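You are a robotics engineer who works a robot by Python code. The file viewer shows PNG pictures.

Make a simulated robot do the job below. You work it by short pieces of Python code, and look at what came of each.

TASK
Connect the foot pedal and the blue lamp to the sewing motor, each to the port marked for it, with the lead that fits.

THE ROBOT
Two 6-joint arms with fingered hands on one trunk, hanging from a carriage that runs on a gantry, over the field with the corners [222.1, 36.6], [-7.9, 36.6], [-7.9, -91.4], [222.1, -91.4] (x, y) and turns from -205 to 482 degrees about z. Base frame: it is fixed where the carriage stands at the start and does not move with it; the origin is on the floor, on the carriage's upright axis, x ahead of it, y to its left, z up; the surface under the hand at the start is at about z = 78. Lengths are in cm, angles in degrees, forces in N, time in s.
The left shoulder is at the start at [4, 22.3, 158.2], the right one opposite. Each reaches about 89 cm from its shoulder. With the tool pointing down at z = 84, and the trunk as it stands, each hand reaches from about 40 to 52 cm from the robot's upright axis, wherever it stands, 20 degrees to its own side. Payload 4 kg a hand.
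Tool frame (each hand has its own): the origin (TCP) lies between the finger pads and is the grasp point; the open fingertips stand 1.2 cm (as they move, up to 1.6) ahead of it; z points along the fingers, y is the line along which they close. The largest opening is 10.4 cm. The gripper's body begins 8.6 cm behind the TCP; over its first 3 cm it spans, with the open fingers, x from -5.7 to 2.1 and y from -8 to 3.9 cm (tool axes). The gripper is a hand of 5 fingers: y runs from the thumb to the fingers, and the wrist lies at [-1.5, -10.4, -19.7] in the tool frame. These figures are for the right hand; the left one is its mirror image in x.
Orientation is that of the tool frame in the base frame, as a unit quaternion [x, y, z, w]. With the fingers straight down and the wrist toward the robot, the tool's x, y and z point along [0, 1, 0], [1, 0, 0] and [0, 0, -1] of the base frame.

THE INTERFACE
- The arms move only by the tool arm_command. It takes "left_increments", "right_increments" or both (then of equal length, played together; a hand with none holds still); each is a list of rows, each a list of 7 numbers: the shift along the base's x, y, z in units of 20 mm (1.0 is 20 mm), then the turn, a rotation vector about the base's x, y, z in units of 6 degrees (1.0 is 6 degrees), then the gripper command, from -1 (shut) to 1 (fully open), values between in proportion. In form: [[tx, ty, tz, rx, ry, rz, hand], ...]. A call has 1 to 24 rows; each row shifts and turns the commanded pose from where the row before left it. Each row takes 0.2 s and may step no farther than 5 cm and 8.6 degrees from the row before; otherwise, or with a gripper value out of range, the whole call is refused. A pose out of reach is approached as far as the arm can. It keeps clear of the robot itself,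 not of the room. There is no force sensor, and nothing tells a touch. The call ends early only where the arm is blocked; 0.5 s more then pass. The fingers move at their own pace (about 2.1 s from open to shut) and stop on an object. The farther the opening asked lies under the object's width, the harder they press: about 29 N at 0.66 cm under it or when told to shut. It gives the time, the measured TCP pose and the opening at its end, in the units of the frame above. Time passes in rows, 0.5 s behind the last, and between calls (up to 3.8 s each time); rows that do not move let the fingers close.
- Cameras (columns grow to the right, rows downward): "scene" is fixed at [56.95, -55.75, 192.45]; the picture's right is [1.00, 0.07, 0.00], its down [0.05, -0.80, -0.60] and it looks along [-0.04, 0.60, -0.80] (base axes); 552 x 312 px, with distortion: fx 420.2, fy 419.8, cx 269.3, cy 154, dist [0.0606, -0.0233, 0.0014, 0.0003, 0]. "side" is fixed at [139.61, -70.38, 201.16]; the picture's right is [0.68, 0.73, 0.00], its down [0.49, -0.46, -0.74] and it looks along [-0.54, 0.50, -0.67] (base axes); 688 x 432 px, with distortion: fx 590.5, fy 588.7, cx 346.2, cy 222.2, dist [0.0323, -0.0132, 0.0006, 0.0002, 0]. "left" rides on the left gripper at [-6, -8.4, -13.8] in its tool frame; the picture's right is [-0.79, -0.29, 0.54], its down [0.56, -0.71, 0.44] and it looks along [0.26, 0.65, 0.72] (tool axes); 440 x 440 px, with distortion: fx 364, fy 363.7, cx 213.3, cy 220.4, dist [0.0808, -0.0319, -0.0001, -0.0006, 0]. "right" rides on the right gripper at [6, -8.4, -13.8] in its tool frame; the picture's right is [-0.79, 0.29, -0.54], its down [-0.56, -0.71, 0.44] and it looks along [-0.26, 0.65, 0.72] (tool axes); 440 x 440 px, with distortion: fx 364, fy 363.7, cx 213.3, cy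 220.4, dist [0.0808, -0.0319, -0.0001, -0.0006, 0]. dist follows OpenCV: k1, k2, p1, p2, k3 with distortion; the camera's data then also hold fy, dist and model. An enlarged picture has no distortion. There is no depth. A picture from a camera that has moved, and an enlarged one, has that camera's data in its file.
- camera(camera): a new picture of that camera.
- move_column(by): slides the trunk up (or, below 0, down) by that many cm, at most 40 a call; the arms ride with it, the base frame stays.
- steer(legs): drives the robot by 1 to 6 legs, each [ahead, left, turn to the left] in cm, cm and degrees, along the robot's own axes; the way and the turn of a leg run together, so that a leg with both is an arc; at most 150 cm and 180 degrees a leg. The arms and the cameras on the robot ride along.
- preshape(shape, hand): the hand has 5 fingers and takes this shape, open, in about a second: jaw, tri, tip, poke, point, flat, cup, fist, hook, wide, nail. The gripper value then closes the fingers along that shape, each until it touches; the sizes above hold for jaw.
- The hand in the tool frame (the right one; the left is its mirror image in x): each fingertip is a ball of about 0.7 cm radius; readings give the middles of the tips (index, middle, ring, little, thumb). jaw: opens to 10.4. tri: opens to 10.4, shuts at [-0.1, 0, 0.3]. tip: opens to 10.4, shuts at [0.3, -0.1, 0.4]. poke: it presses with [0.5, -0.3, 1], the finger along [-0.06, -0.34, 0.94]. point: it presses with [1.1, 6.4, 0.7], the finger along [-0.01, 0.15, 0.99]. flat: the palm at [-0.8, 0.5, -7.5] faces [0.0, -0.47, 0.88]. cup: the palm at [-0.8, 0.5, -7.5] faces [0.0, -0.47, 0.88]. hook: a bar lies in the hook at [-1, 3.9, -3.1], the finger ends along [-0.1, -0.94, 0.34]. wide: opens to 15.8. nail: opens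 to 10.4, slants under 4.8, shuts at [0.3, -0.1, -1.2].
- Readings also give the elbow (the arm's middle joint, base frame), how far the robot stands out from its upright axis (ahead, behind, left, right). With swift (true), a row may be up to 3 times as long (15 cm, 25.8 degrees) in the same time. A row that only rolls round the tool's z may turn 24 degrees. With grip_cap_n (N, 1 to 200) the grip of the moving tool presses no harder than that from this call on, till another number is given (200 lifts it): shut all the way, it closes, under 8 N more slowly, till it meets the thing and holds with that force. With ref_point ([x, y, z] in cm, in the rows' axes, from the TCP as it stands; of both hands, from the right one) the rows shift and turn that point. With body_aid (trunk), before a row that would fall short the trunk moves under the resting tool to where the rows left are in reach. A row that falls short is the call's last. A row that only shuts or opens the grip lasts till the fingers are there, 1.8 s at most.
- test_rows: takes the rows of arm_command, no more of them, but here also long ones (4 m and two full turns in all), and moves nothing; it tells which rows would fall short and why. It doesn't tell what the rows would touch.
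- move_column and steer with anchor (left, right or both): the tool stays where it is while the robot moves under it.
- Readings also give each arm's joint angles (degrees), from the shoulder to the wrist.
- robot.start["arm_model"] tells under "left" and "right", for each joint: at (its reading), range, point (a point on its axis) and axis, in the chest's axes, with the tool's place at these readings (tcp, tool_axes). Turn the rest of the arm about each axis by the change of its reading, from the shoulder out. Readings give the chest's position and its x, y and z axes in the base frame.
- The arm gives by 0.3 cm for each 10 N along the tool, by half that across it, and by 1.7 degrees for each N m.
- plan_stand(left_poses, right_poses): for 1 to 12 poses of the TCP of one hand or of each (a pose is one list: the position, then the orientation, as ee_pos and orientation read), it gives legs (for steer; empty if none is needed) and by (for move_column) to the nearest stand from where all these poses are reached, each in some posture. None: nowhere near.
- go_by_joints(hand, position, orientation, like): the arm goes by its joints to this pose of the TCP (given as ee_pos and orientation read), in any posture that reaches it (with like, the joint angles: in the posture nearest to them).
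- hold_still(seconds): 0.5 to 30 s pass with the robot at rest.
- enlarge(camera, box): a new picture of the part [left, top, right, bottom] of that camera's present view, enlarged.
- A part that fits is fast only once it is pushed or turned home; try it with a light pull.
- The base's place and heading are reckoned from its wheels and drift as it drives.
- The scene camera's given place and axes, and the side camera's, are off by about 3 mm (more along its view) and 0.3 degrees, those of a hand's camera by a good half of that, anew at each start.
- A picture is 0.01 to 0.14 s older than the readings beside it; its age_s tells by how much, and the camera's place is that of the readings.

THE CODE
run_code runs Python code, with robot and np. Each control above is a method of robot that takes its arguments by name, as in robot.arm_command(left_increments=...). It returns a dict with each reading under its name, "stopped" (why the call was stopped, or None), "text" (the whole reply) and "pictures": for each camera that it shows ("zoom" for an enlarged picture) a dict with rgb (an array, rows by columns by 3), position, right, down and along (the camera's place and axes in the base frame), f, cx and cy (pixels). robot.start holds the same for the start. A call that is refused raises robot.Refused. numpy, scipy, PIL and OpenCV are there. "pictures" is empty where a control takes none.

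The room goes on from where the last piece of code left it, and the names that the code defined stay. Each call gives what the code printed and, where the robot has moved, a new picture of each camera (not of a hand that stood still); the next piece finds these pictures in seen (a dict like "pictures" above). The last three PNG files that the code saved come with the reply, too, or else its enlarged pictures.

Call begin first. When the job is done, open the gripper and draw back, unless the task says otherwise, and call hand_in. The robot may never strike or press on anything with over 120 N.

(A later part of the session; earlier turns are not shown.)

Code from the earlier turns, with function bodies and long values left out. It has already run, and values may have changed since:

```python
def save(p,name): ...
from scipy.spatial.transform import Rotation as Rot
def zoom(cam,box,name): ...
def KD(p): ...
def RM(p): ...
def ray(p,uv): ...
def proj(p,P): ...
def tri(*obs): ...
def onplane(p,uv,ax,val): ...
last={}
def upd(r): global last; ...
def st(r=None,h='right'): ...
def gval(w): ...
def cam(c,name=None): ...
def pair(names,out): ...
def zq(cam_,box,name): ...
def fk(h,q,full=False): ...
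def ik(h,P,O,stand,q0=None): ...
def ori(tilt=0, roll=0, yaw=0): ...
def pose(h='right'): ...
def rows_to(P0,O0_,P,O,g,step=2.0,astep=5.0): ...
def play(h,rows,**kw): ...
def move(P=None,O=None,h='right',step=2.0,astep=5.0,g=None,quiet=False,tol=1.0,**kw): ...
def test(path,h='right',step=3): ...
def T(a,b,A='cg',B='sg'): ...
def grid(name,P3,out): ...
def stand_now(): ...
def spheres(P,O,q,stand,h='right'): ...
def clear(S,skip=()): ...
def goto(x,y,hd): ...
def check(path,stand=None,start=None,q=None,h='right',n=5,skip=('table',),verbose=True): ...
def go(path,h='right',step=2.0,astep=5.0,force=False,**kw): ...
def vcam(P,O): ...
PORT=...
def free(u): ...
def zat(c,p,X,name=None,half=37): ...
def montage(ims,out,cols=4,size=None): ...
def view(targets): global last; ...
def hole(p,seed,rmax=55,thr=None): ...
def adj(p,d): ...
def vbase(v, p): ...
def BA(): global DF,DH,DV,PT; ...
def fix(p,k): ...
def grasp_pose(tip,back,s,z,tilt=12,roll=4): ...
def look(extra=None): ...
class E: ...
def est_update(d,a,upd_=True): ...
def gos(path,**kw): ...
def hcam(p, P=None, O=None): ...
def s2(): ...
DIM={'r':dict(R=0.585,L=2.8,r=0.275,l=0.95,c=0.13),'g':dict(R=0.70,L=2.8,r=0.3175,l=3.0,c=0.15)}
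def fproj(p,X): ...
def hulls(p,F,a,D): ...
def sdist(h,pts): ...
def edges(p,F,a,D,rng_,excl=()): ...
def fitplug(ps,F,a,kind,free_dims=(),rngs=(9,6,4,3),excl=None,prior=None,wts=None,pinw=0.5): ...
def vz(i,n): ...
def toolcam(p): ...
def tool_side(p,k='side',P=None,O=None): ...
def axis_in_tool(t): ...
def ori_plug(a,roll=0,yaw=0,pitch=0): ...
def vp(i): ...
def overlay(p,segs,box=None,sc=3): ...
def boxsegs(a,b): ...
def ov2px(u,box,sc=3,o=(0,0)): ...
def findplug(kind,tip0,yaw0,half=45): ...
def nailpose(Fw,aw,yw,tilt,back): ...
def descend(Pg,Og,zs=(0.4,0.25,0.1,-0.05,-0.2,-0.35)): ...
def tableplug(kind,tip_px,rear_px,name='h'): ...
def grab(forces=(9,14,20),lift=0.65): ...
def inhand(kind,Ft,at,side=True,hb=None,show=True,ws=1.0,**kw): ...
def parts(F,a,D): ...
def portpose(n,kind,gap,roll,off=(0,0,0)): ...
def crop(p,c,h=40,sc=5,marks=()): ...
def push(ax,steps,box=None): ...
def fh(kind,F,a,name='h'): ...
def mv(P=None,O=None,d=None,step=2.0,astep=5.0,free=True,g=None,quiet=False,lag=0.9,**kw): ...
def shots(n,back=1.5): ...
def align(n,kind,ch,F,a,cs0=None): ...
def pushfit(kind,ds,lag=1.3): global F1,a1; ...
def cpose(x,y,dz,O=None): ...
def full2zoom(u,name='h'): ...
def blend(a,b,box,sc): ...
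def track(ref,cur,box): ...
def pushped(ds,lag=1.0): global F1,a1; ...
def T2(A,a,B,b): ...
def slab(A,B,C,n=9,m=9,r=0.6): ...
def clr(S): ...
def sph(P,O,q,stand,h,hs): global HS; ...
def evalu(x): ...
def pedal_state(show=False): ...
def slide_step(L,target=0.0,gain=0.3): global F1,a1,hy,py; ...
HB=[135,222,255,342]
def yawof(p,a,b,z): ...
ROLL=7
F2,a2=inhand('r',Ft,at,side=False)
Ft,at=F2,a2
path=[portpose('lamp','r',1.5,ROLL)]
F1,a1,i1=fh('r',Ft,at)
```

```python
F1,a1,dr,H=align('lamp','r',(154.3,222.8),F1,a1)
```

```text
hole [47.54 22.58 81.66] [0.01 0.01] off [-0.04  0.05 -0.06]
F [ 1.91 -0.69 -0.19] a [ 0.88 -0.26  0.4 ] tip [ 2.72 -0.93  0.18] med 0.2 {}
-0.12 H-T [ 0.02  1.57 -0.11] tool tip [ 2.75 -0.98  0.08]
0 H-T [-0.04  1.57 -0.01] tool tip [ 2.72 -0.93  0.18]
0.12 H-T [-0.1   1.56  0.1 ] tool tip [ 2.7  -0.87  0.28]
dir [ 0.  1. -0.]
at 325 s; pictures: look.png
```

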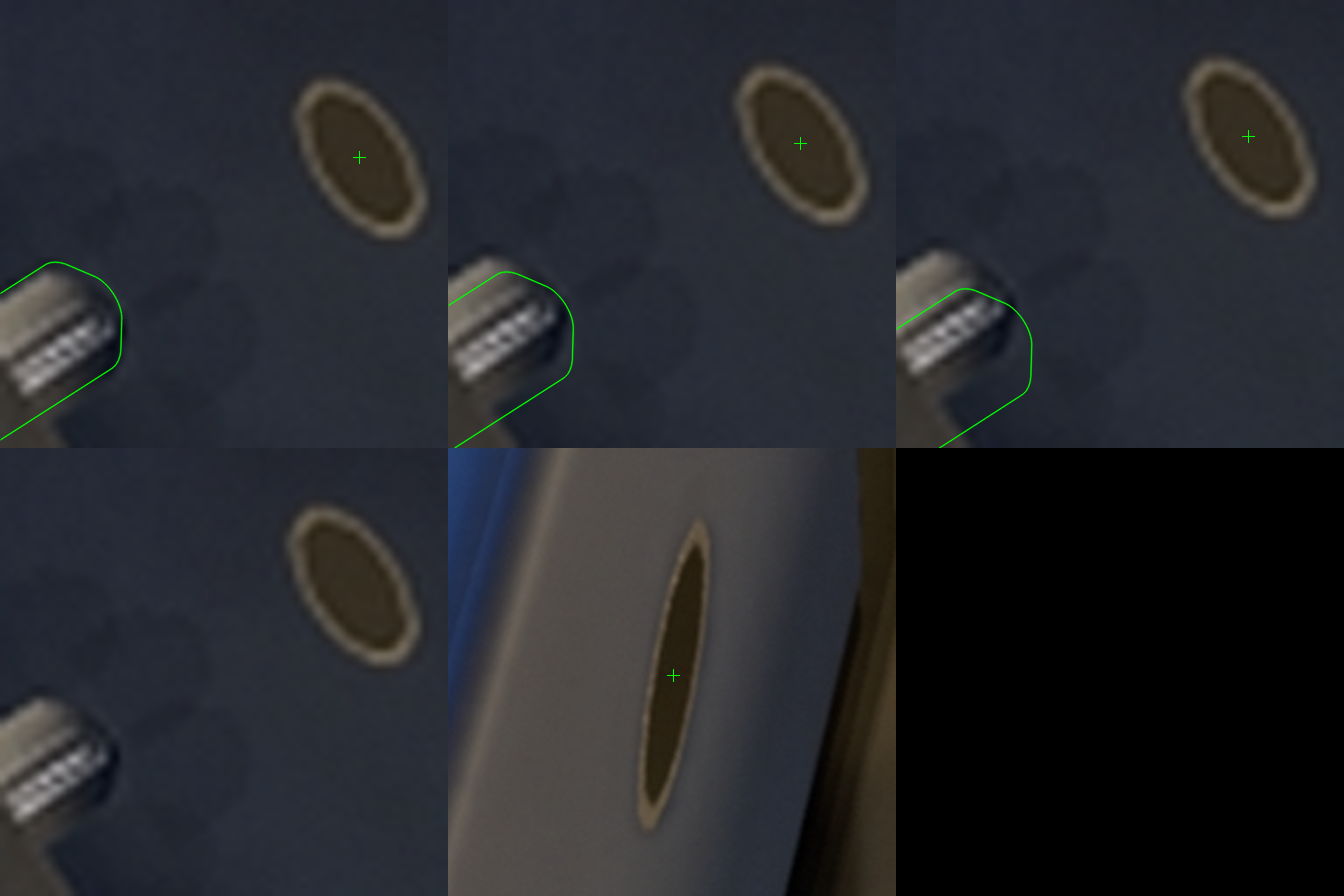

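```python
mv(d=[0.02,0.6,-0.10],step=0.3,free=False);mv(d=[0,0.65,0],step=0.3,free=False)
shots('lamp',0.5)
F1,a1,i1=fh('r',F1,a1)
```

```text
est [47.88 18.91 80.61] res [-0.16 -0.1   0.02] ang [ 0.08 -0.02  0.17] w 0.59
est [47.88 19.56 80.61] res [-0.11 -0.09 -0.12] ang [ 0.08 -0.02  0.17] w 0.64
pred hole px hand [[168.59 218.96]] side [[364.24 210.55]] 5796.6
F [ 1.81 -0.79 -0.19] a [ 0.86 -0.3   0.41] tip [ 2.61 -1.07  0.18] med 0.22 {}
   world F [47.37 21.23 81.43] dir [-0.05  1.   -0.01] pitch -0.8 yaw 2.8
at 327 s; pictures: scene, right, side, look.png
```

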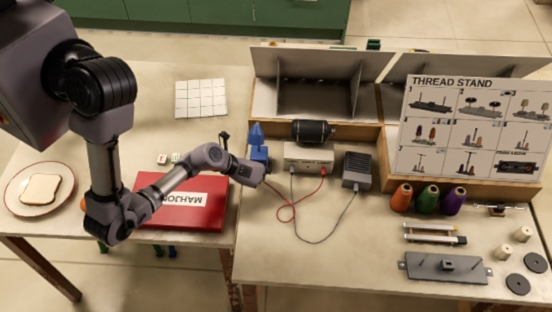

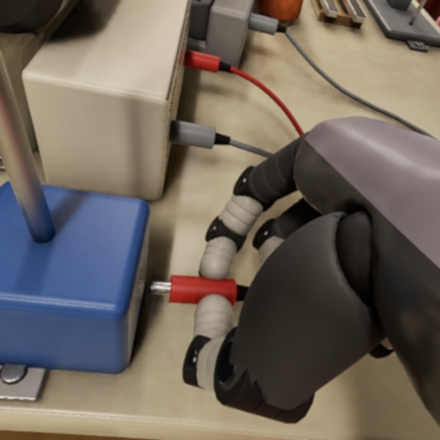

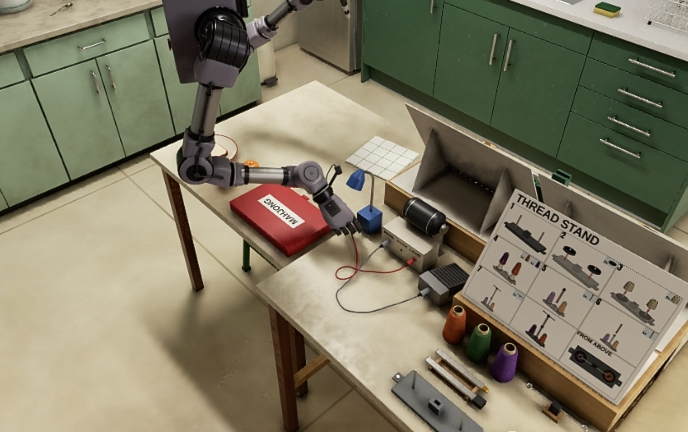

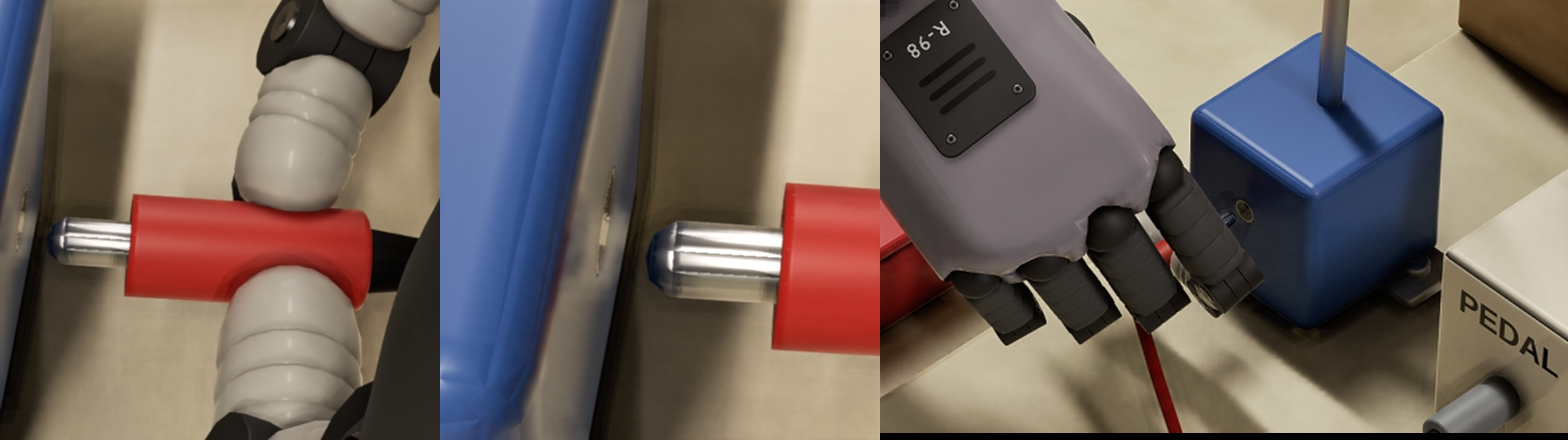

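```python
mv(d=[0,-0.1,0],free=False,grip_cap_n=18)
for k in range(3):
    upd(robot.hold_still(seconds=0.7));zq('right',HB,'h');F1,a1,i1=fh('r',F1,a1);print(last['right_gripper_width'],last['right_fingertips'][0],last['right_fingertips'][4])
shots('lamp',0.5)
```

```text
est [47.88 19.46 80.61] res [-0.01  0.08 -0.09] ang [ 0.08 -0.02  0.17] w 0.61
F [ 1.84 -0.78 -0.21] a [ 0.87 -0.29  0.4 ] tip [ 2.64 -1.05  0.16] med 0.22 {}
   world F [47.5  21.27 81.47] dir [-0.04  1.   -0.01] pitch -0.3 yaw 2.1
0.62 [0.69, 0.82, -1.23] [0.04, -1.31, -1.35]
F [ 1.84 -0.78 -0.21] a [ 0.87 -0.29  0.4 ] tip [ 2.64 -1.05  0.16] med 0.22 {}
   world F [47.5  21.27 81.46] dir [-0.04  1.   -0.  ] pitch -0.2 yaw 2.2
0.62 [0.69, 0.82, -1.23] [0.04, -1.31, -1.35]
F [ 1.83 -0.77 -0.2 ] a [ 0.87 -0.29  0.4 ] tip [ 2.63 -1.05  0.16] med 0.24 {}
   world F [47.49 21.27 81.45] dir [-0.04  1.   -0.  ] pitch -0.1 yaw 2.3
0.62 [0.69, 0.82, -1.23] [0.04, -1.31, -1.35]
pred hole px hand [[166.29 217.3 ]] side [[364.24 210.55]] 5796.6
at 330 s; pictures: scene, side, look.png
```

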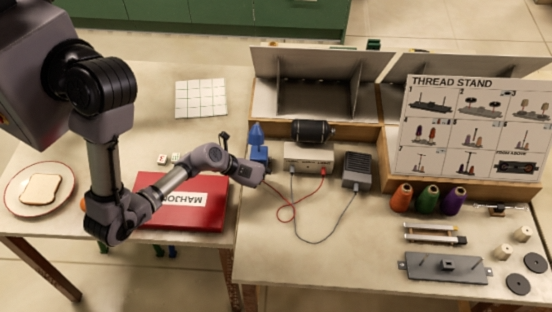

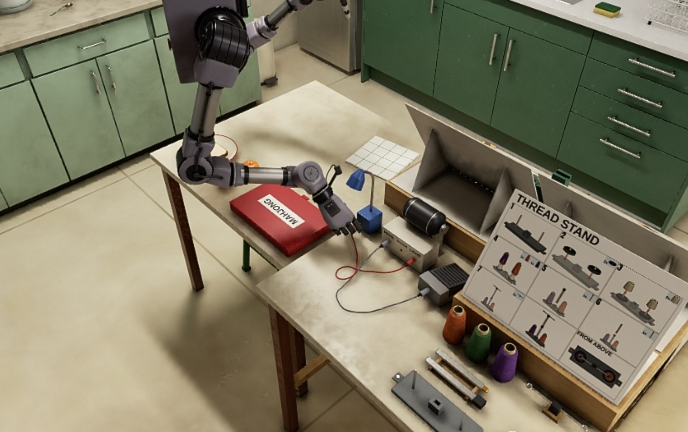

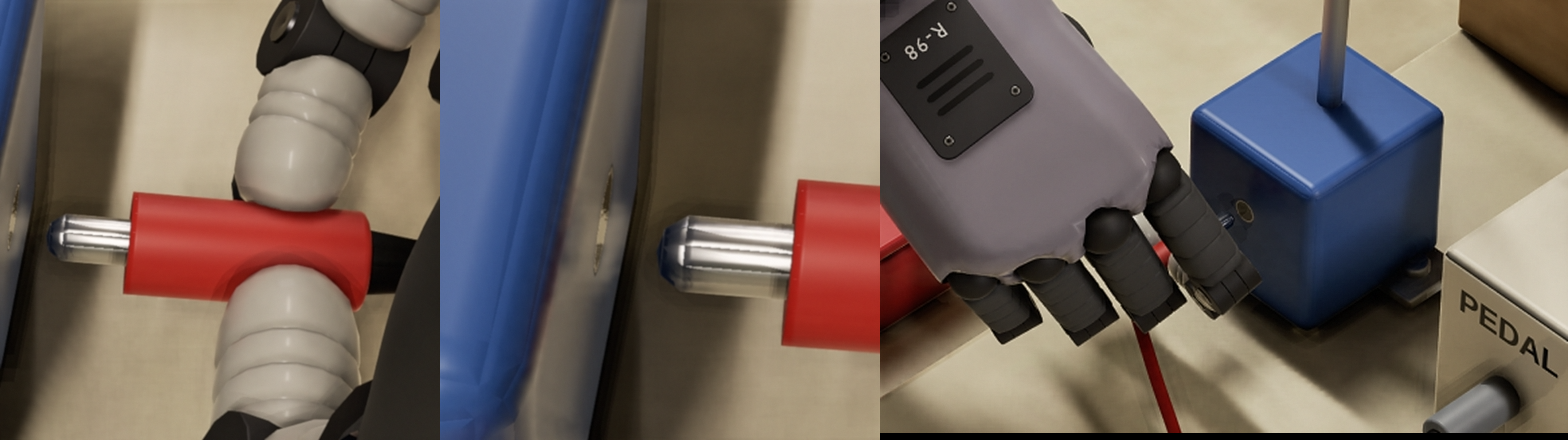

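```python
T1=F1+a1*DIM['r']['l'];Tw=E.P+E.O@T1
O=Rot.from_euler('z',-2.2,degrees=True).as_matrix()@E.O
mv(Tw+[0.14,-0.05,0.06]-O@T1,O,step=0.3,astep=1,free=False)
shots('lamp',0.5)
F1,a1,i1=fh('r',F1,a1)
```

```text
est [47.91 19.39 80.67] res [-0.09 -0.04 -0.08] ang [ 0.08 -0.12  0.17] w 0.62
pred hole px hand [[167.12 216.32]] side [[364.24 210.55]] 5796.6
F [ 1.85 -0.75 -0.24] a [ 0.88 -0.3   0.38] tip [ 2.66 -1.02  0.11] med 0.19 {}
   world F [47.55 21.09 81.58] dir [-0.01  1.    0.02] pitch 0.9 yaw 0.3
at 332 s; pictures: scene, side, look.png
```

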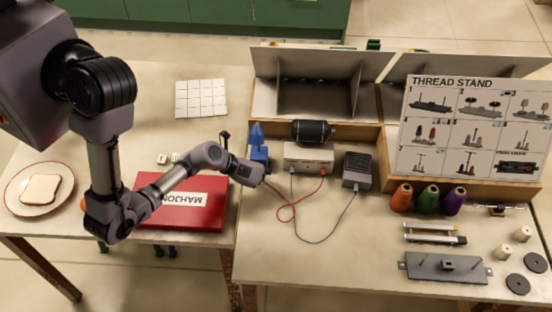

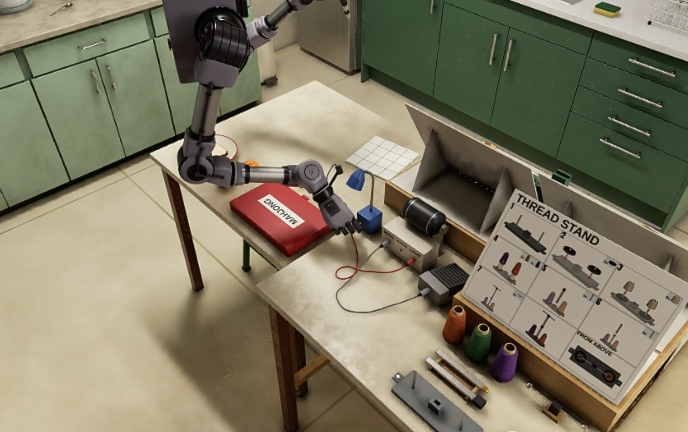

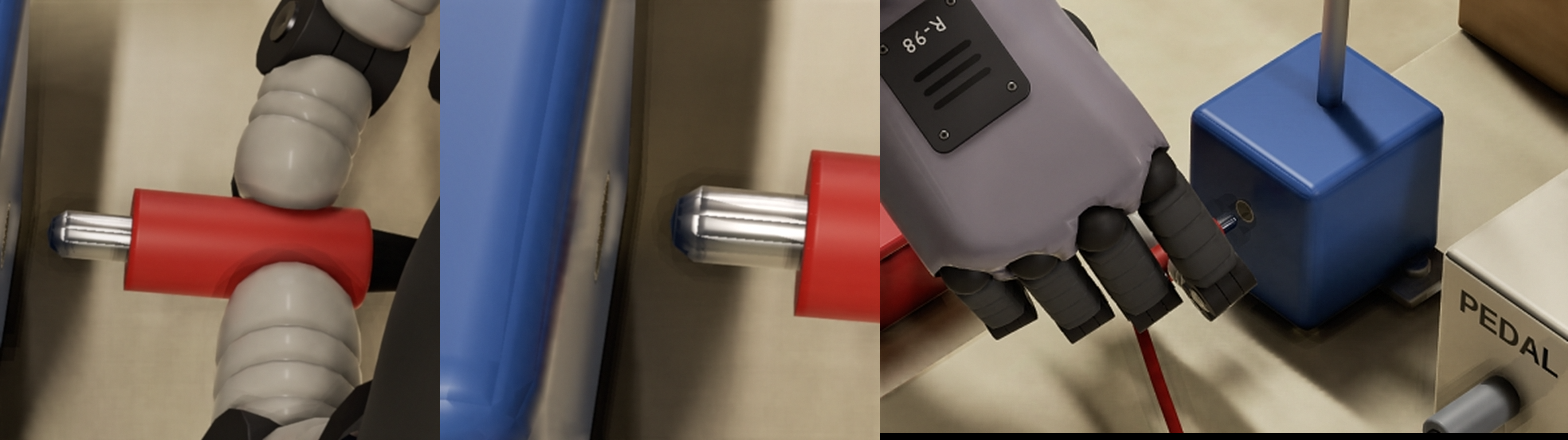

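```python
F1,a1,dr,H=align('lamp','r',(163,226.5),F1,a1)
```

```text
hole [47.53 22.56 81.67] [0.01 0.01] off [-0.05  0.03 -0.05]
F [ 1.85 -0.75 -0.24] a [ 0.88 -0.3   0.38] tip [ 2.66 -1.03  0.11] med 0.25 {}
-0.12 H-T [-0.03  0.51 -0.1 ] tool tip [ 2.69 -1.08  0.  ]
0 H-T [-0.09  0.51  0.  ] tool tip [ 2.66 -1.03  0.11]
0.12 H-T [-0.15  0.5   0.11] tool tip [ 2.63 -0.97  0.21]
dir [-0.    1.    0.01]
at 332 s; pictures: look.png
```

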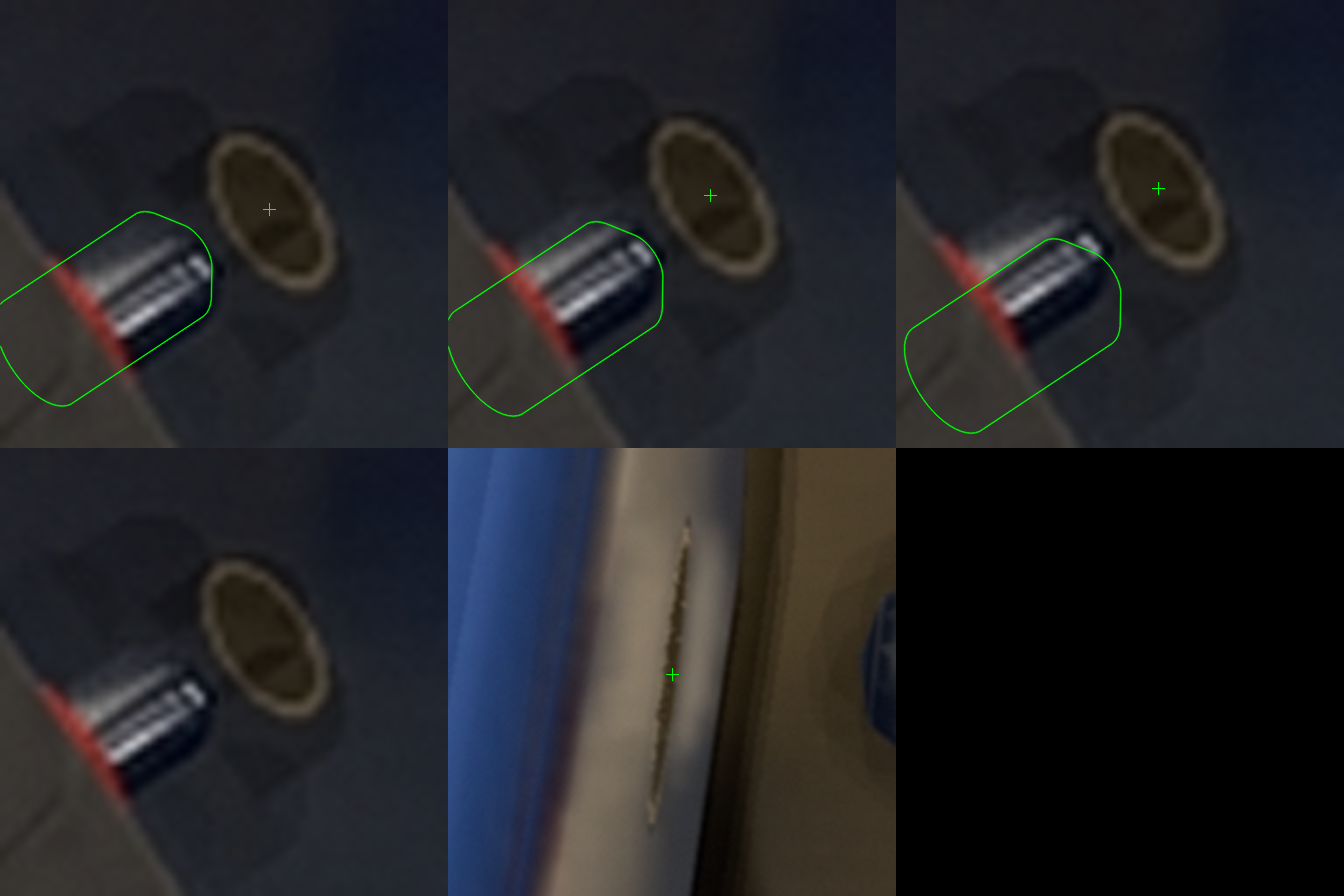

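```python
pushfit('r',[[-0.045,0.2,-0.07],[0,0.2,0],[0,0.2,0],[0,0.2,0],[0,0.2,0],[0,0.2,0]],lag=1.0)
```

```text
est [47.87 19.59 80.6 ] res [ 0.07 -0.01  0.18] ang [ 0.08 -0.12  0.17] w 0.57
F [ 1.85 -0.75 -0.23] a [ 0.88 -0.29  0.39] tip [ 2.65 -1.02  0.12] med 0.24 {}
   world F [47.66 21.31 81.75] dir [-0.    1.    0.01] pitch 0.7 yaw 0.1
est [47.87 19.79 80.6 ] res [ 0.05  0.07 -0.06] ang [ 0.08 -0.12  0.17] w 0.57
F [ 1.84 -0.73 -0.2 ] a [ 0.87 -0.29  0.4 ] tip [ 2.64 -0.99  0.16] med 0.21 {}
   world F [47.66 21.59 81.48] dir [ 0.01  1.   -0.  ] pitch -0.2 yaw -0.4
est [47.87 19.99 80.6 ] res [ 0.01  0.03 -0.04] ang [ 0.08 -0.12  0.17] w 0.57
F [ 1.83 -0.75 -0.2 ] a [ 0.86 -0.3   0.41] tip [ 2.62 -1.02  0.17] med 0.21 {}
   world F [47.59 21.75 81.49] dir [-0.    1.   -0.01] pitch -0.7 yaw 0.1
est [47.87 20.19 80.6 ] res [ 0.03 -0.13  0.14] ang [-0.01 -0.19  0.15] w 0.57
F [ 1.81 -0.71 -0.21] a [ 0.87 -0.28  0.41] tip [ 2.61 -0.97  0.16] med 0.21 {}
   world F [47.64 21.76 81.67] dir [ 0.01  1.   -0.01] pitch -0.9 yaw -0.7
est [47.87 20.39 80.6 ] res [-0.05 -0.32  0.03] ang [-0.01 -0.19  0.15] w 0.45
F [ 1.79 -0.66 -0.2 ] a [ 0.88 -0.27  0.4 ] tip [ 2.6  -0.91  0.17] med 0.24 {}
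   world F [47.61 21.74 81.55] dir [ 0.03  1.   -0.01] pitch -0.3 yaw -1.5
est [47.87 20.59 80.6 ] res [ 0.02 -0.2  -0.07] ang [-0.01 -0.19  0.15] w 0.44
F [ 1.74 -0.64 -0.19] a [ 0.87 -0.26  0.42] tip [ 2.53 -0.88  0.2 ] med 0.26 {}
   world F [47.68 22.01 81.42] dir [ 0.03  1.   -0.03] pitch -1.5 yaw -1.9
at 335 s; pictures: scene, right, side, look.png
```

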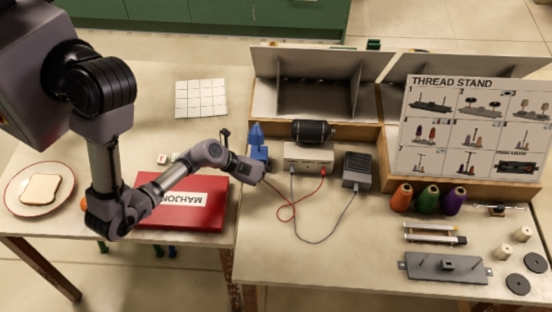

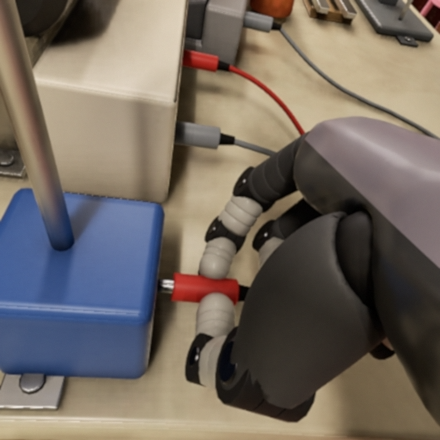

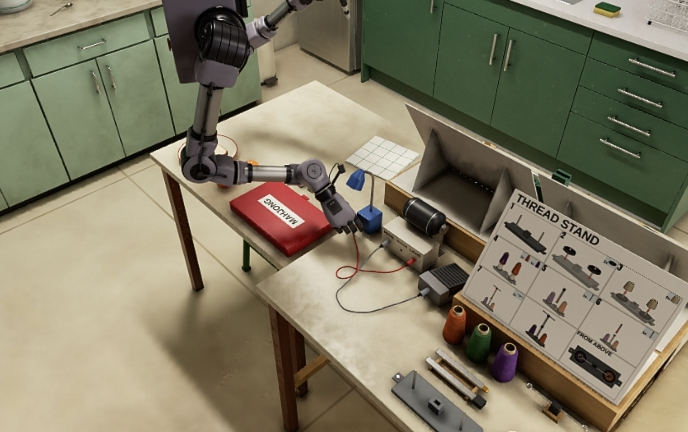

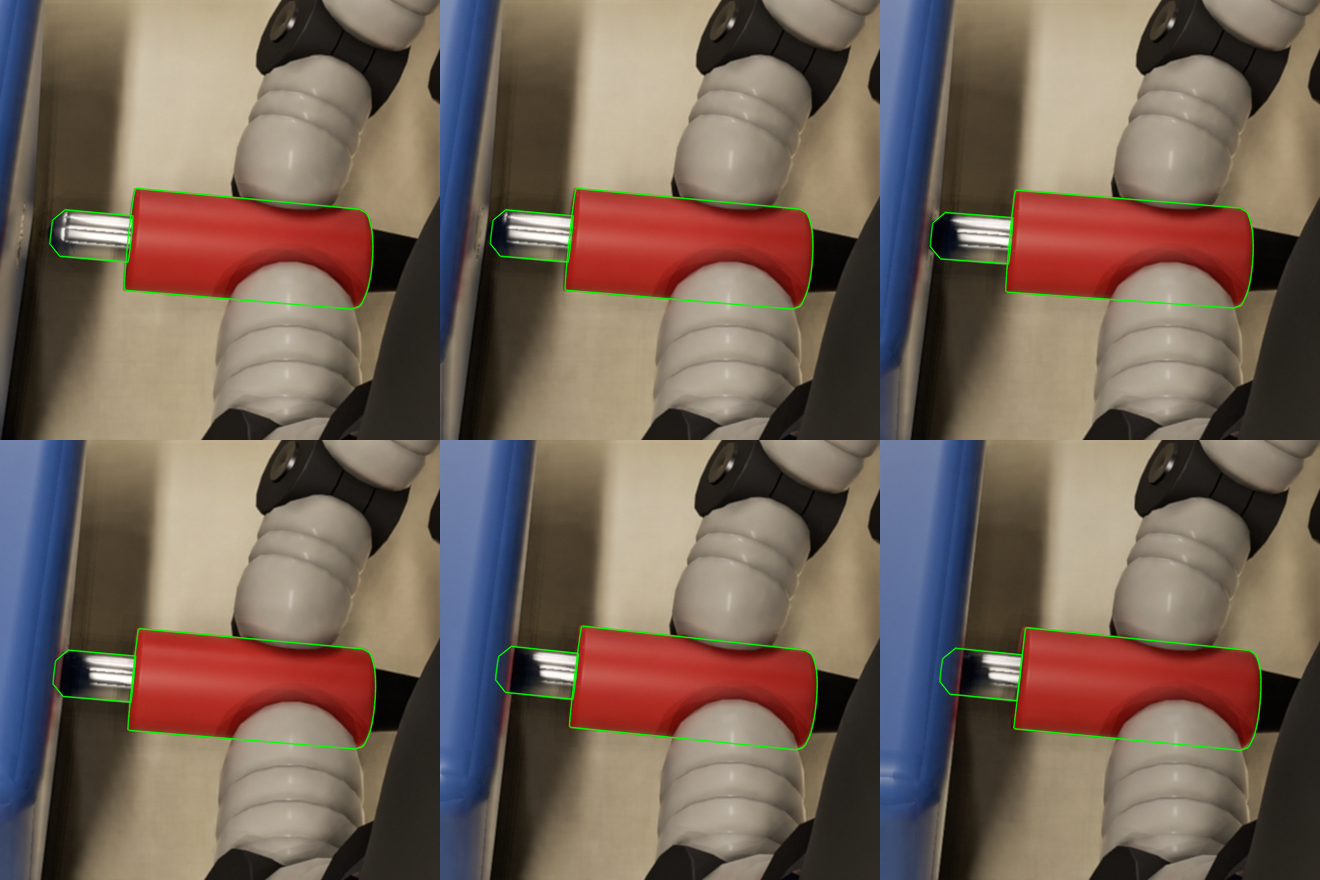

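```python
pushfit('r',[[0,0.2,0],[0,0.2,0],[0,0.2,0]],lag=1.1)
print(last['right_fingertips'])
zat('side',fix(cam('side'),'side'),PORT['lamp']+[0,-0.5,0],'s',22);pair(['s'],'a')
```

```text
est [47.87 20.79 80.6 ] res [-0.02 -0.29  0.02] ang [-0.13  0.02  0.02] w 0.46
F [ 1.72 -0.64 -0.22] a [ 0.87 -0.26  0.42] tip [ 2.52 -0.88  0.17] med 0.26 {}
   world F [47.64 22.1  81.52] dir [ 0.04  1.   -0.03] pitch -1.5 yaw -2.0
est [47.87 20.99 80.6 ] res [-0.01 -0.42 -0.01] ang [-0.09 -0.22 -0.03] w 0.46
F [ 1.67 -0.6  -0.21] a [ 0.87 -0.26  0.42] tip [ 2.47 -0.84  0.18] med 0.28 {}
   world F [47.67 22.12 81.46] dir [ 0.04  1.   -0.02] pitch -1.3 yaw -2.1
est [47.87 21.19 80.6 ] res [-0.11 -0.66 -0.07] ang [-0.15 -0.13 -0.01] w 0.46
F [ 1.66 -0.65 -0.31] a [ 0.89 -0.3   0.35] tip [ 2.48 -0.93  0.01] med 0.28 {}
   world F [47.52 22.05 81.49] dir [-0.01  1.    0.05] pitch 2.8 yaw 0.8
[[0.69, 0.82, -1.23], [-1.0, -0.13, -5.93], [-2.65, -0.52, -6.46], [-4.25, -0.75, -7.1], [-0.16, -1.12, -1.32]]
at 337 s; pictures: scene, right, side, look.png, a.png
```

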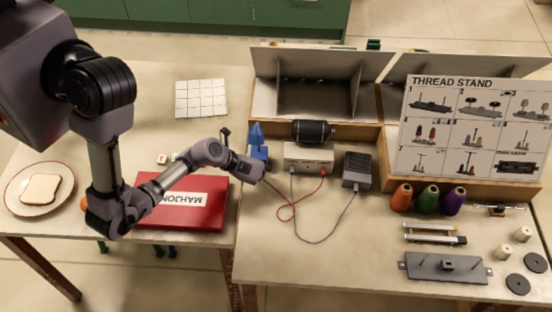

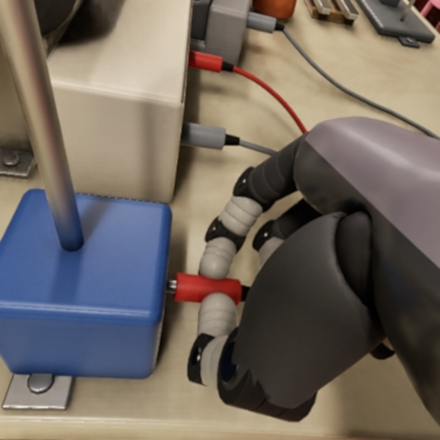

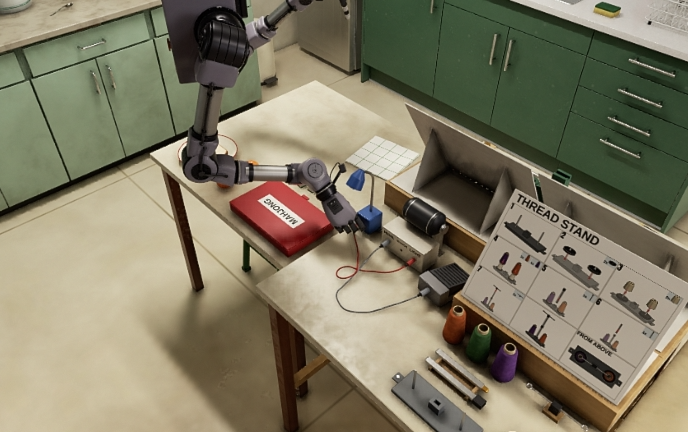

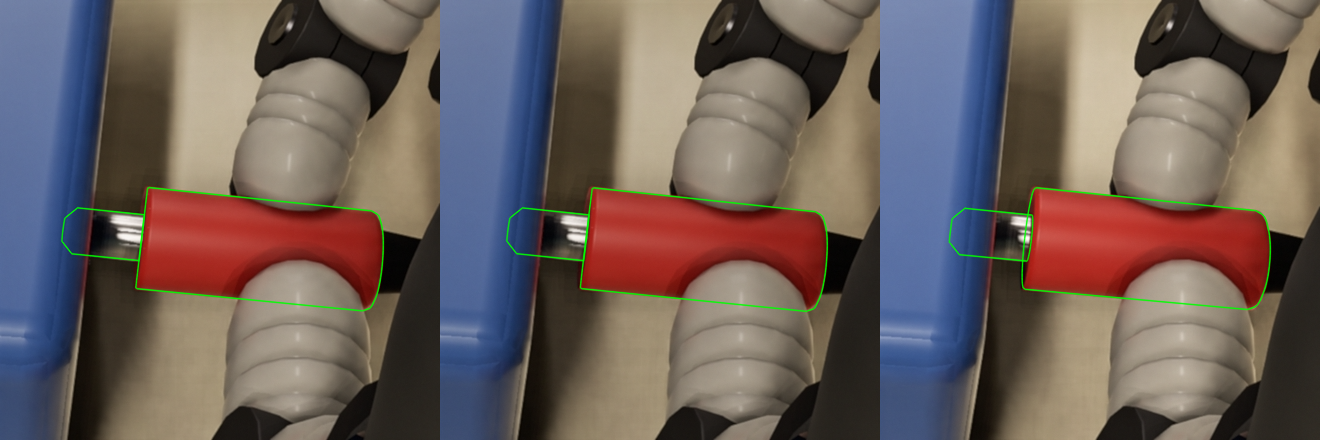

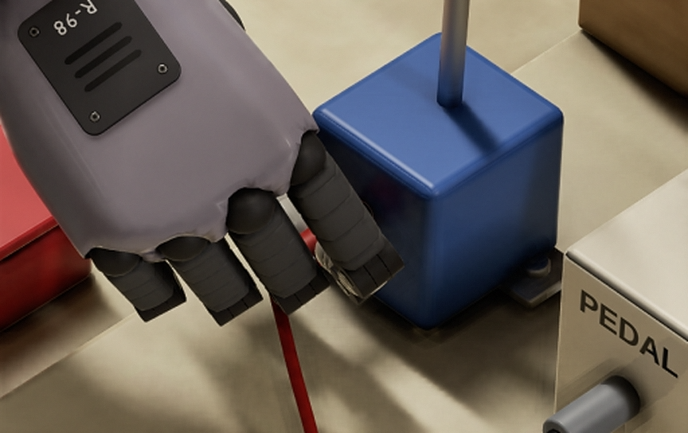

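```python
pushfit('r',[[0,0.2,0],[0,0.2,0]],lag=1.2)
print(last['right_fingertips'])
```

```text
est [47.87 21.39 80.6 ] res [-0.16 -0.82 -0.06] ang [-0.15 -0.13 -0.01] w 0.46
F [ 1.64 -0.59 -0.23] a [ 0.87 -0.25  0.43] tip [ 2.44 -0.82  0.16] med 0.35 {}
   world F [47.53 22.08 81.42] dir [ 0.04  1.   -0.03] pitch -1.7 yaw -2.4
est [47.87 21.59 80.6 ] res [ 0.03 -0.57 -0.08] ang [-0.15 -0.13 -0.01] w 0.46
F [ 1.68 -0.67 -0.37] a [ 0.89 -0.3   0.36] tip [ 2.49 -0.95 -0.04] med 0.28 {}
   world F [47.63 22.54 81.53] dir [-0.01  1.    0.04] pitch 2.3 yaw 0.4
[[0.69, 0.82, -1.23], [-1.0, -0.13, -5.93], [-2.65, -0.52, -6.46], [-4.25, -0.75, -7.1], [-0.16, -1.12, -1.32]]
at 338 s; pictures: scene, right, side, look.png
```

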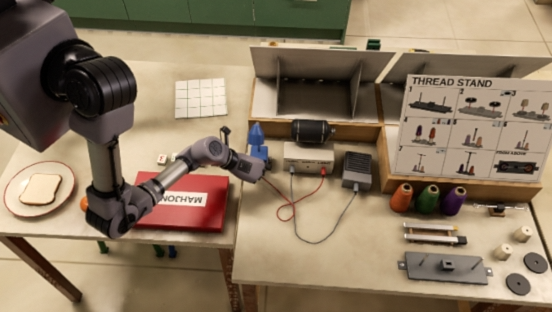

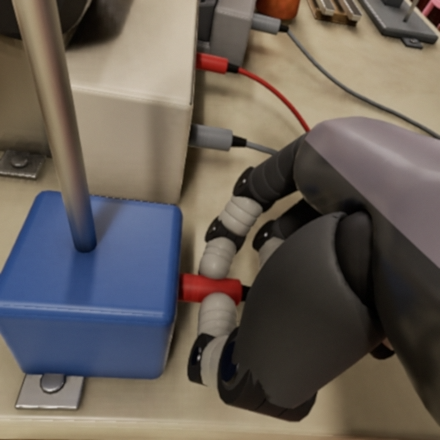

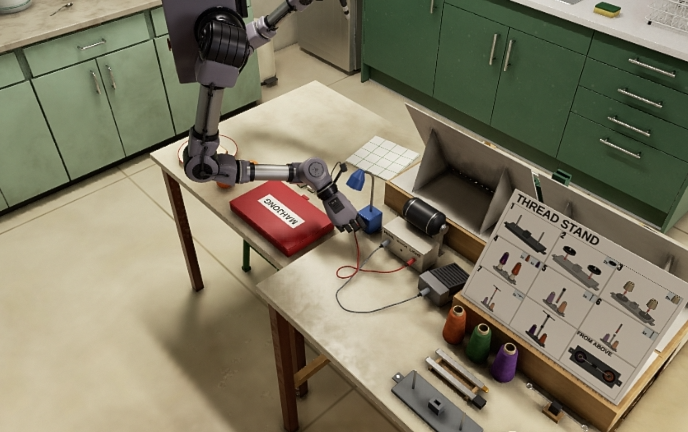

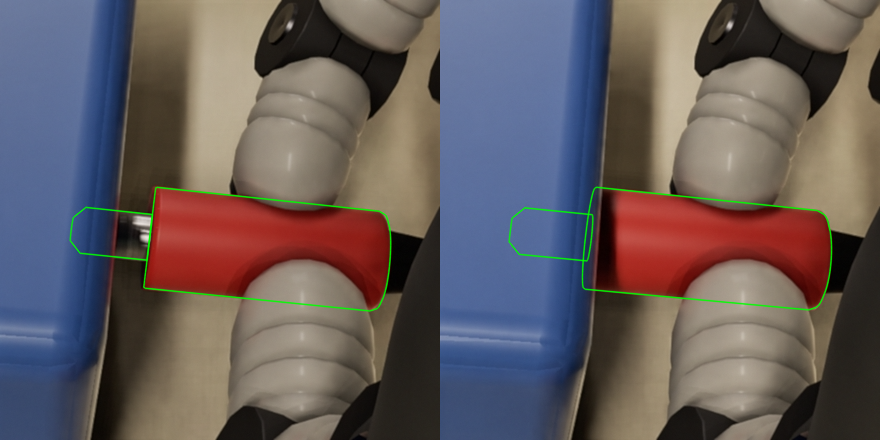

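```python
pushfit('r',[[0,0.2,0],[0,-0.4,0],[0,-0.4,0],[0,-0.2,0]],lag=1.3)
```

```text
est [47.87 21.79 80.6 ] res [ 0.03 -0.76 -0.1 ] ang [-0.15 -0.13 -0.01] w 0.47
F [ 1.68 -0.67 -0.36] a [ 0.88 -0.28  0.39] tip [ 2.49 -0.92 -0.  ] med 0.29 {}
   world F [47.64 22.55 81.51] dir [0.01 1.   0.01] pitch 0.5 yaw -0.9
est [47.87 21.39 80.6 ] res [ 0.02 -0.38 -0.09] ang [ 0.   -0.16 -0.01] w 0.46
F [ 1.69 -0.66 -0.35] a [ 0.88 -0.28  0.37] tip [ 2.5  -0.92 -0.01] med 0.3 {}
   world F [47.63 22.53 81.52] dir [0.01 1.   0.02] pitch 1.4 yaw -0.4
est [47.87 20.99 80.6 ] res [-0.03 -0.02 -0.08] ang [ 0.08 -0.12  0.17] w 0.47
F [ 1.74 -0.72 -0.49] a [ 0.91 -0.39  0.15] tip [ 2.58 -1.08 -0.35] med 0.33 {}
   world F [47.51 22.5  81.68] dir [-0.12  0.97  0.23] pitch 13.4 yaw 6.8
est [47.87 20.79 80.6 ] res [-0.15  0.06 -0.02] ang [ 0.08 -0.12  0.17] w 0.45
F [ 1.75 -0.55 -0.08] a [ 0.88 -0.25  0.41] tip [ 2.56 -0.77  0.3 ] med 0.53 {}
   world F [47.62 22.5  81.38] dir [ 0.05  1.   -0.01] pitch -0.8 yaw -2.8
at 340 s; pictures: scene, side, look.png
```

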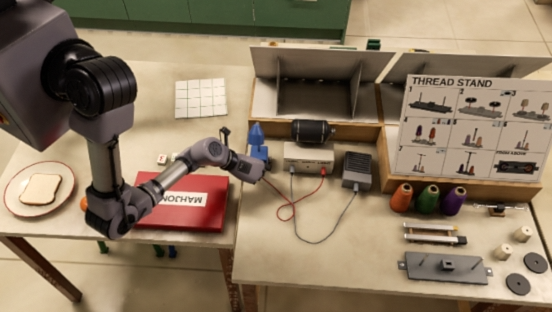

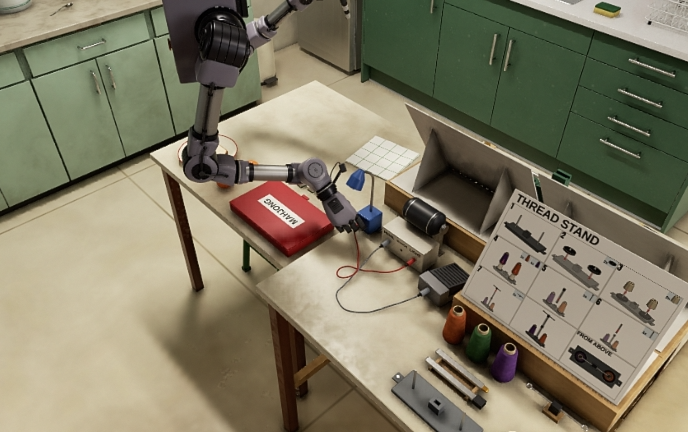

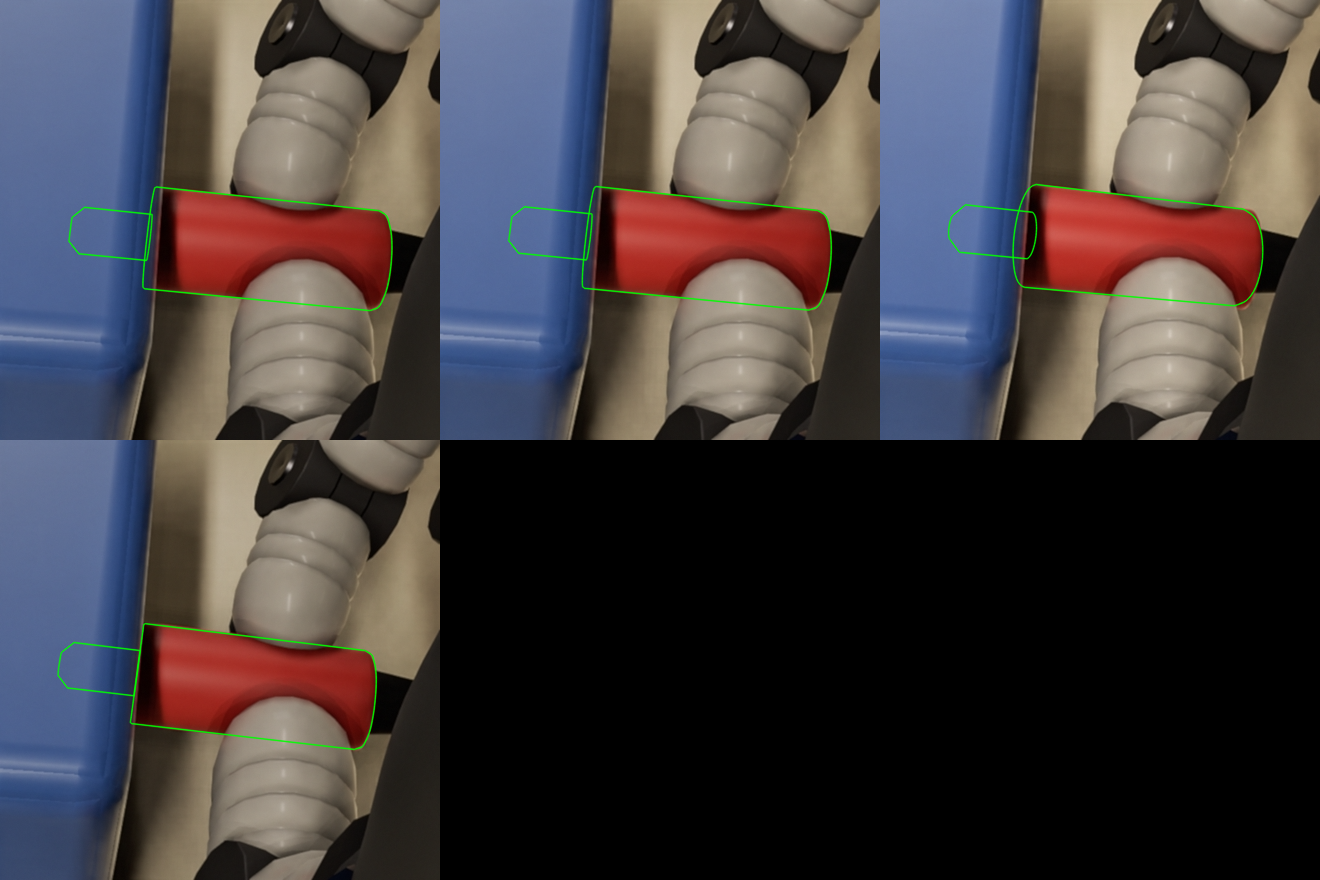

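```python
F1,a1=np.array([1.72,-0.62,-0.22]),np.array([0.87,-0.26,0.42])
ims=[]
for d in ([0,-0.15,0],[0,0.35,0],[0,0.4,0],[0,-0.42,0]):
    mv(d=d,free=False,step=0.25,lag=1.2);ims.append(zq('right',HB,'h')['rgb'])
montage(ims,'look',2)
```

```text
est [47.87 20.64 80.6 ] res [-0.14  0.19 -0.01] ang [ 0.17 -0.06  0.19] w 0.44
est [47.87 20.99 80.6 ] res [-0.16 -0.16 -0.04] ang [-0.07 -0.1   0.16] w 0.44
est [47.87 21.39 80.6 ] res [-0.16 -0.51 -0.04] ang [-0.22 -0.04 -0.  ] w 0.45
est [47.87 20.97 80.6 ] res [-0.16 -0.09 -0.03] ang [ 0.08 -0.12  0.17] w 0.45
at 342 s; pictures: scene, side, look.png
```

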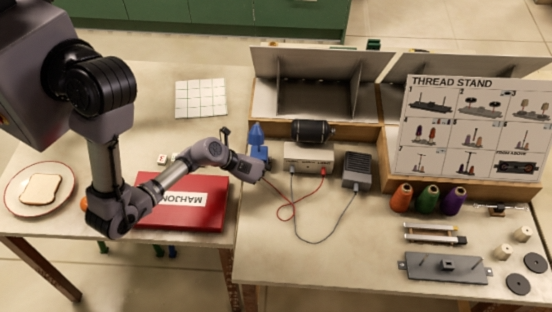

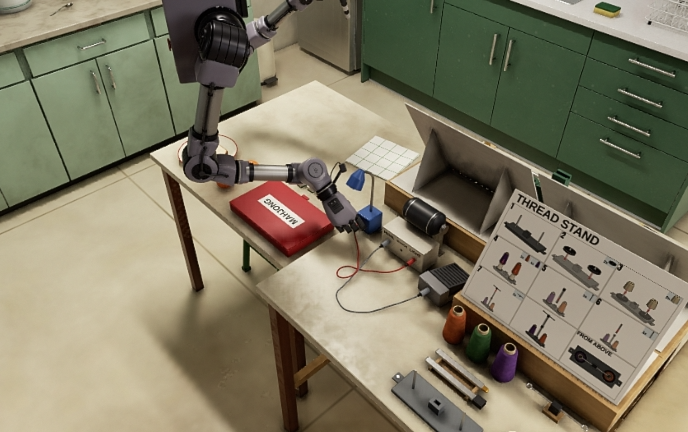

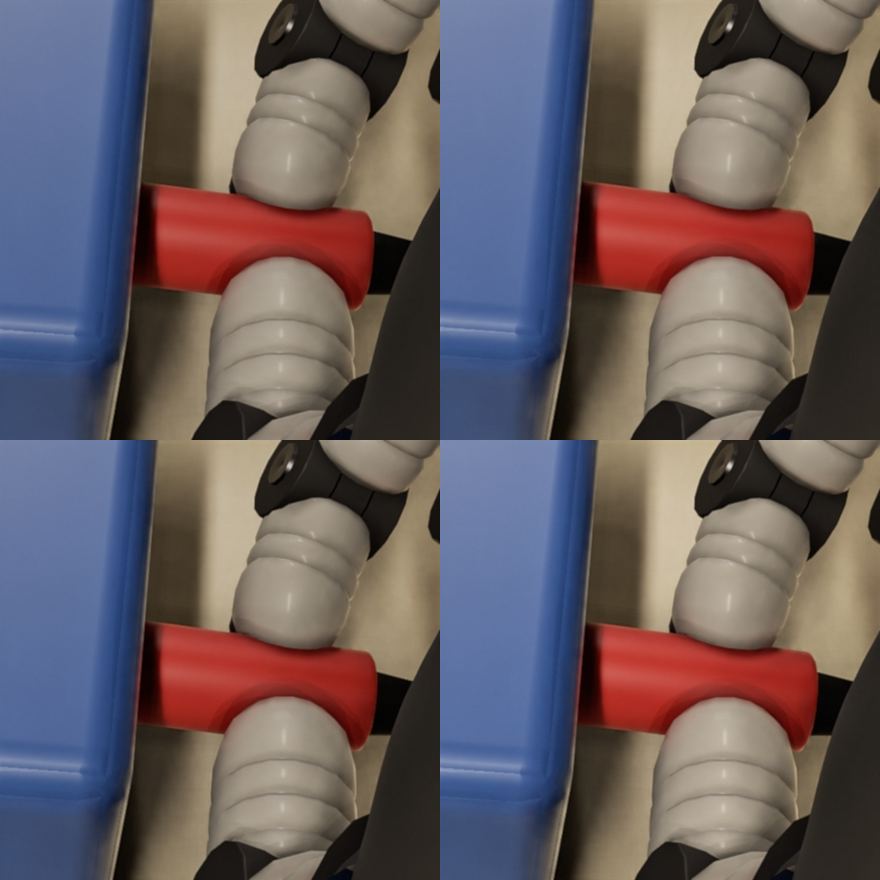

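```python
mv(d=[-0.1,0,0],free=False,g=gval(2.0));mv(free=False)
path=[(E.P+[0,-0.8,1.6],E.O),(E.P+[0,-3,3],E.O),(E.P+[1,-8,5],E.O)]
check(path)
montage([zq('right',[100,180,300,380],'h')['rgb']],'look',1)
```

```text
est [47.77 20.97 80.6 ] res [-0.11  0.07  0.04] ang [ 0.15 -0.21  0.16] w 2.12
est [47.77 20.97 80.6 ] res [-0.11  0.07  0.04] ang [ 0.15 -0.21  0.16] w 2.11
[47.77 20.17 82.2 ] q [-25.   0.   0. 105. -41. -55. 104.] e 0.0 margin 23 minq2 0 min|q6| 54 [('lbase', (1.1, 14)), ('lamp', (2.6, 3)), ('mahj', (3.3, 14))]
[47.77 17.97 83.6 ] q [-29.   3.   0. 110. -39. -57. 104.] e 0.0 margin 24 minq2 1 min|q6| 56 [('lbase', (2.0, 14)), ('lamp', (2.6, 3)), ('mahj', (3.6, 14))]
[48.77 12.97 85.6 ] q [-37.  12.   0. 116. -34. -58. 109.] e 0.0 margin 27 minq2 4 min|q6| 57 [('lamp', (3.3, 3)), ('mahj', (4.5, 14)), ('lbase', (4.7, 14))]
at 344 s; pictures: scene, right, side, look.png
```

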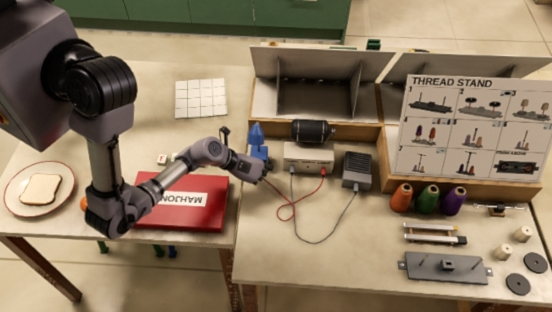

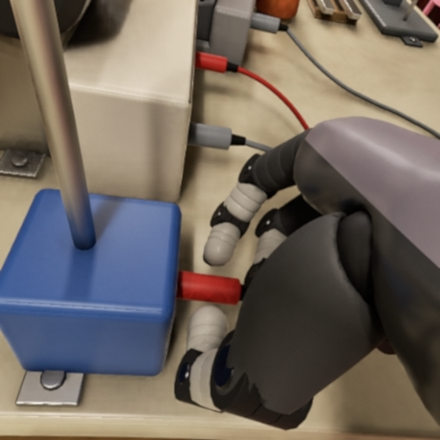

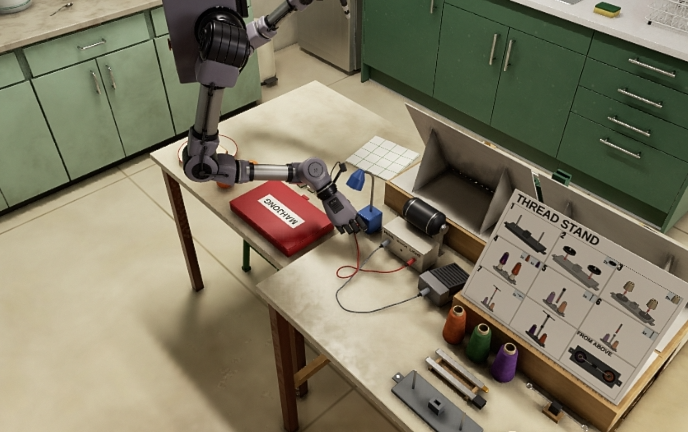

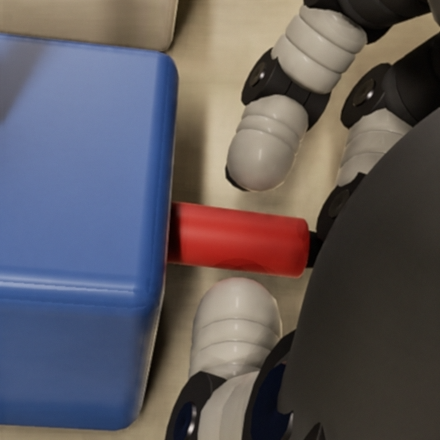

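```python
path=[(E.P+[-0.1,-0.4,1.6],E.O),(E.P+[0,-2.5,3],E.O)]
gos(path,step=0.6)
zat('right',hcam(cam('right')),PORT['lamp']+[0,-1,0],'h1',45)
gos([(E.P+[1.5,-5.5,2],E.O)],step=1.0)
zat('right',hcam(cam('right')),PORT['lamp']+[0,-1,0],'h2',37)
zat('side',fix(cam('side'),'side'),PORT['lamp']+[0,-1,0],'s',22)
pair(['h1','h2','s'],'look')
```

```text
every row is in reach
est [47.66 20.61 82.19] res [-0.01  0.08 -0.03] ang [ 0.15 -0.21  0.16] w 2.11
est [47.81 18.47 83.6 ] res [ 0.1  -0.01 -0.  ] ang [ 0.15 -0.21  0.16] w 2.11
every row is in reach
est [49.26 12.95 85.62] res [-0.12 -0.05  0.04] ang [ 0.1  -0.14  0.1 ] w 2.11
at 349 s; pictures: scene, right, side, look.png
```

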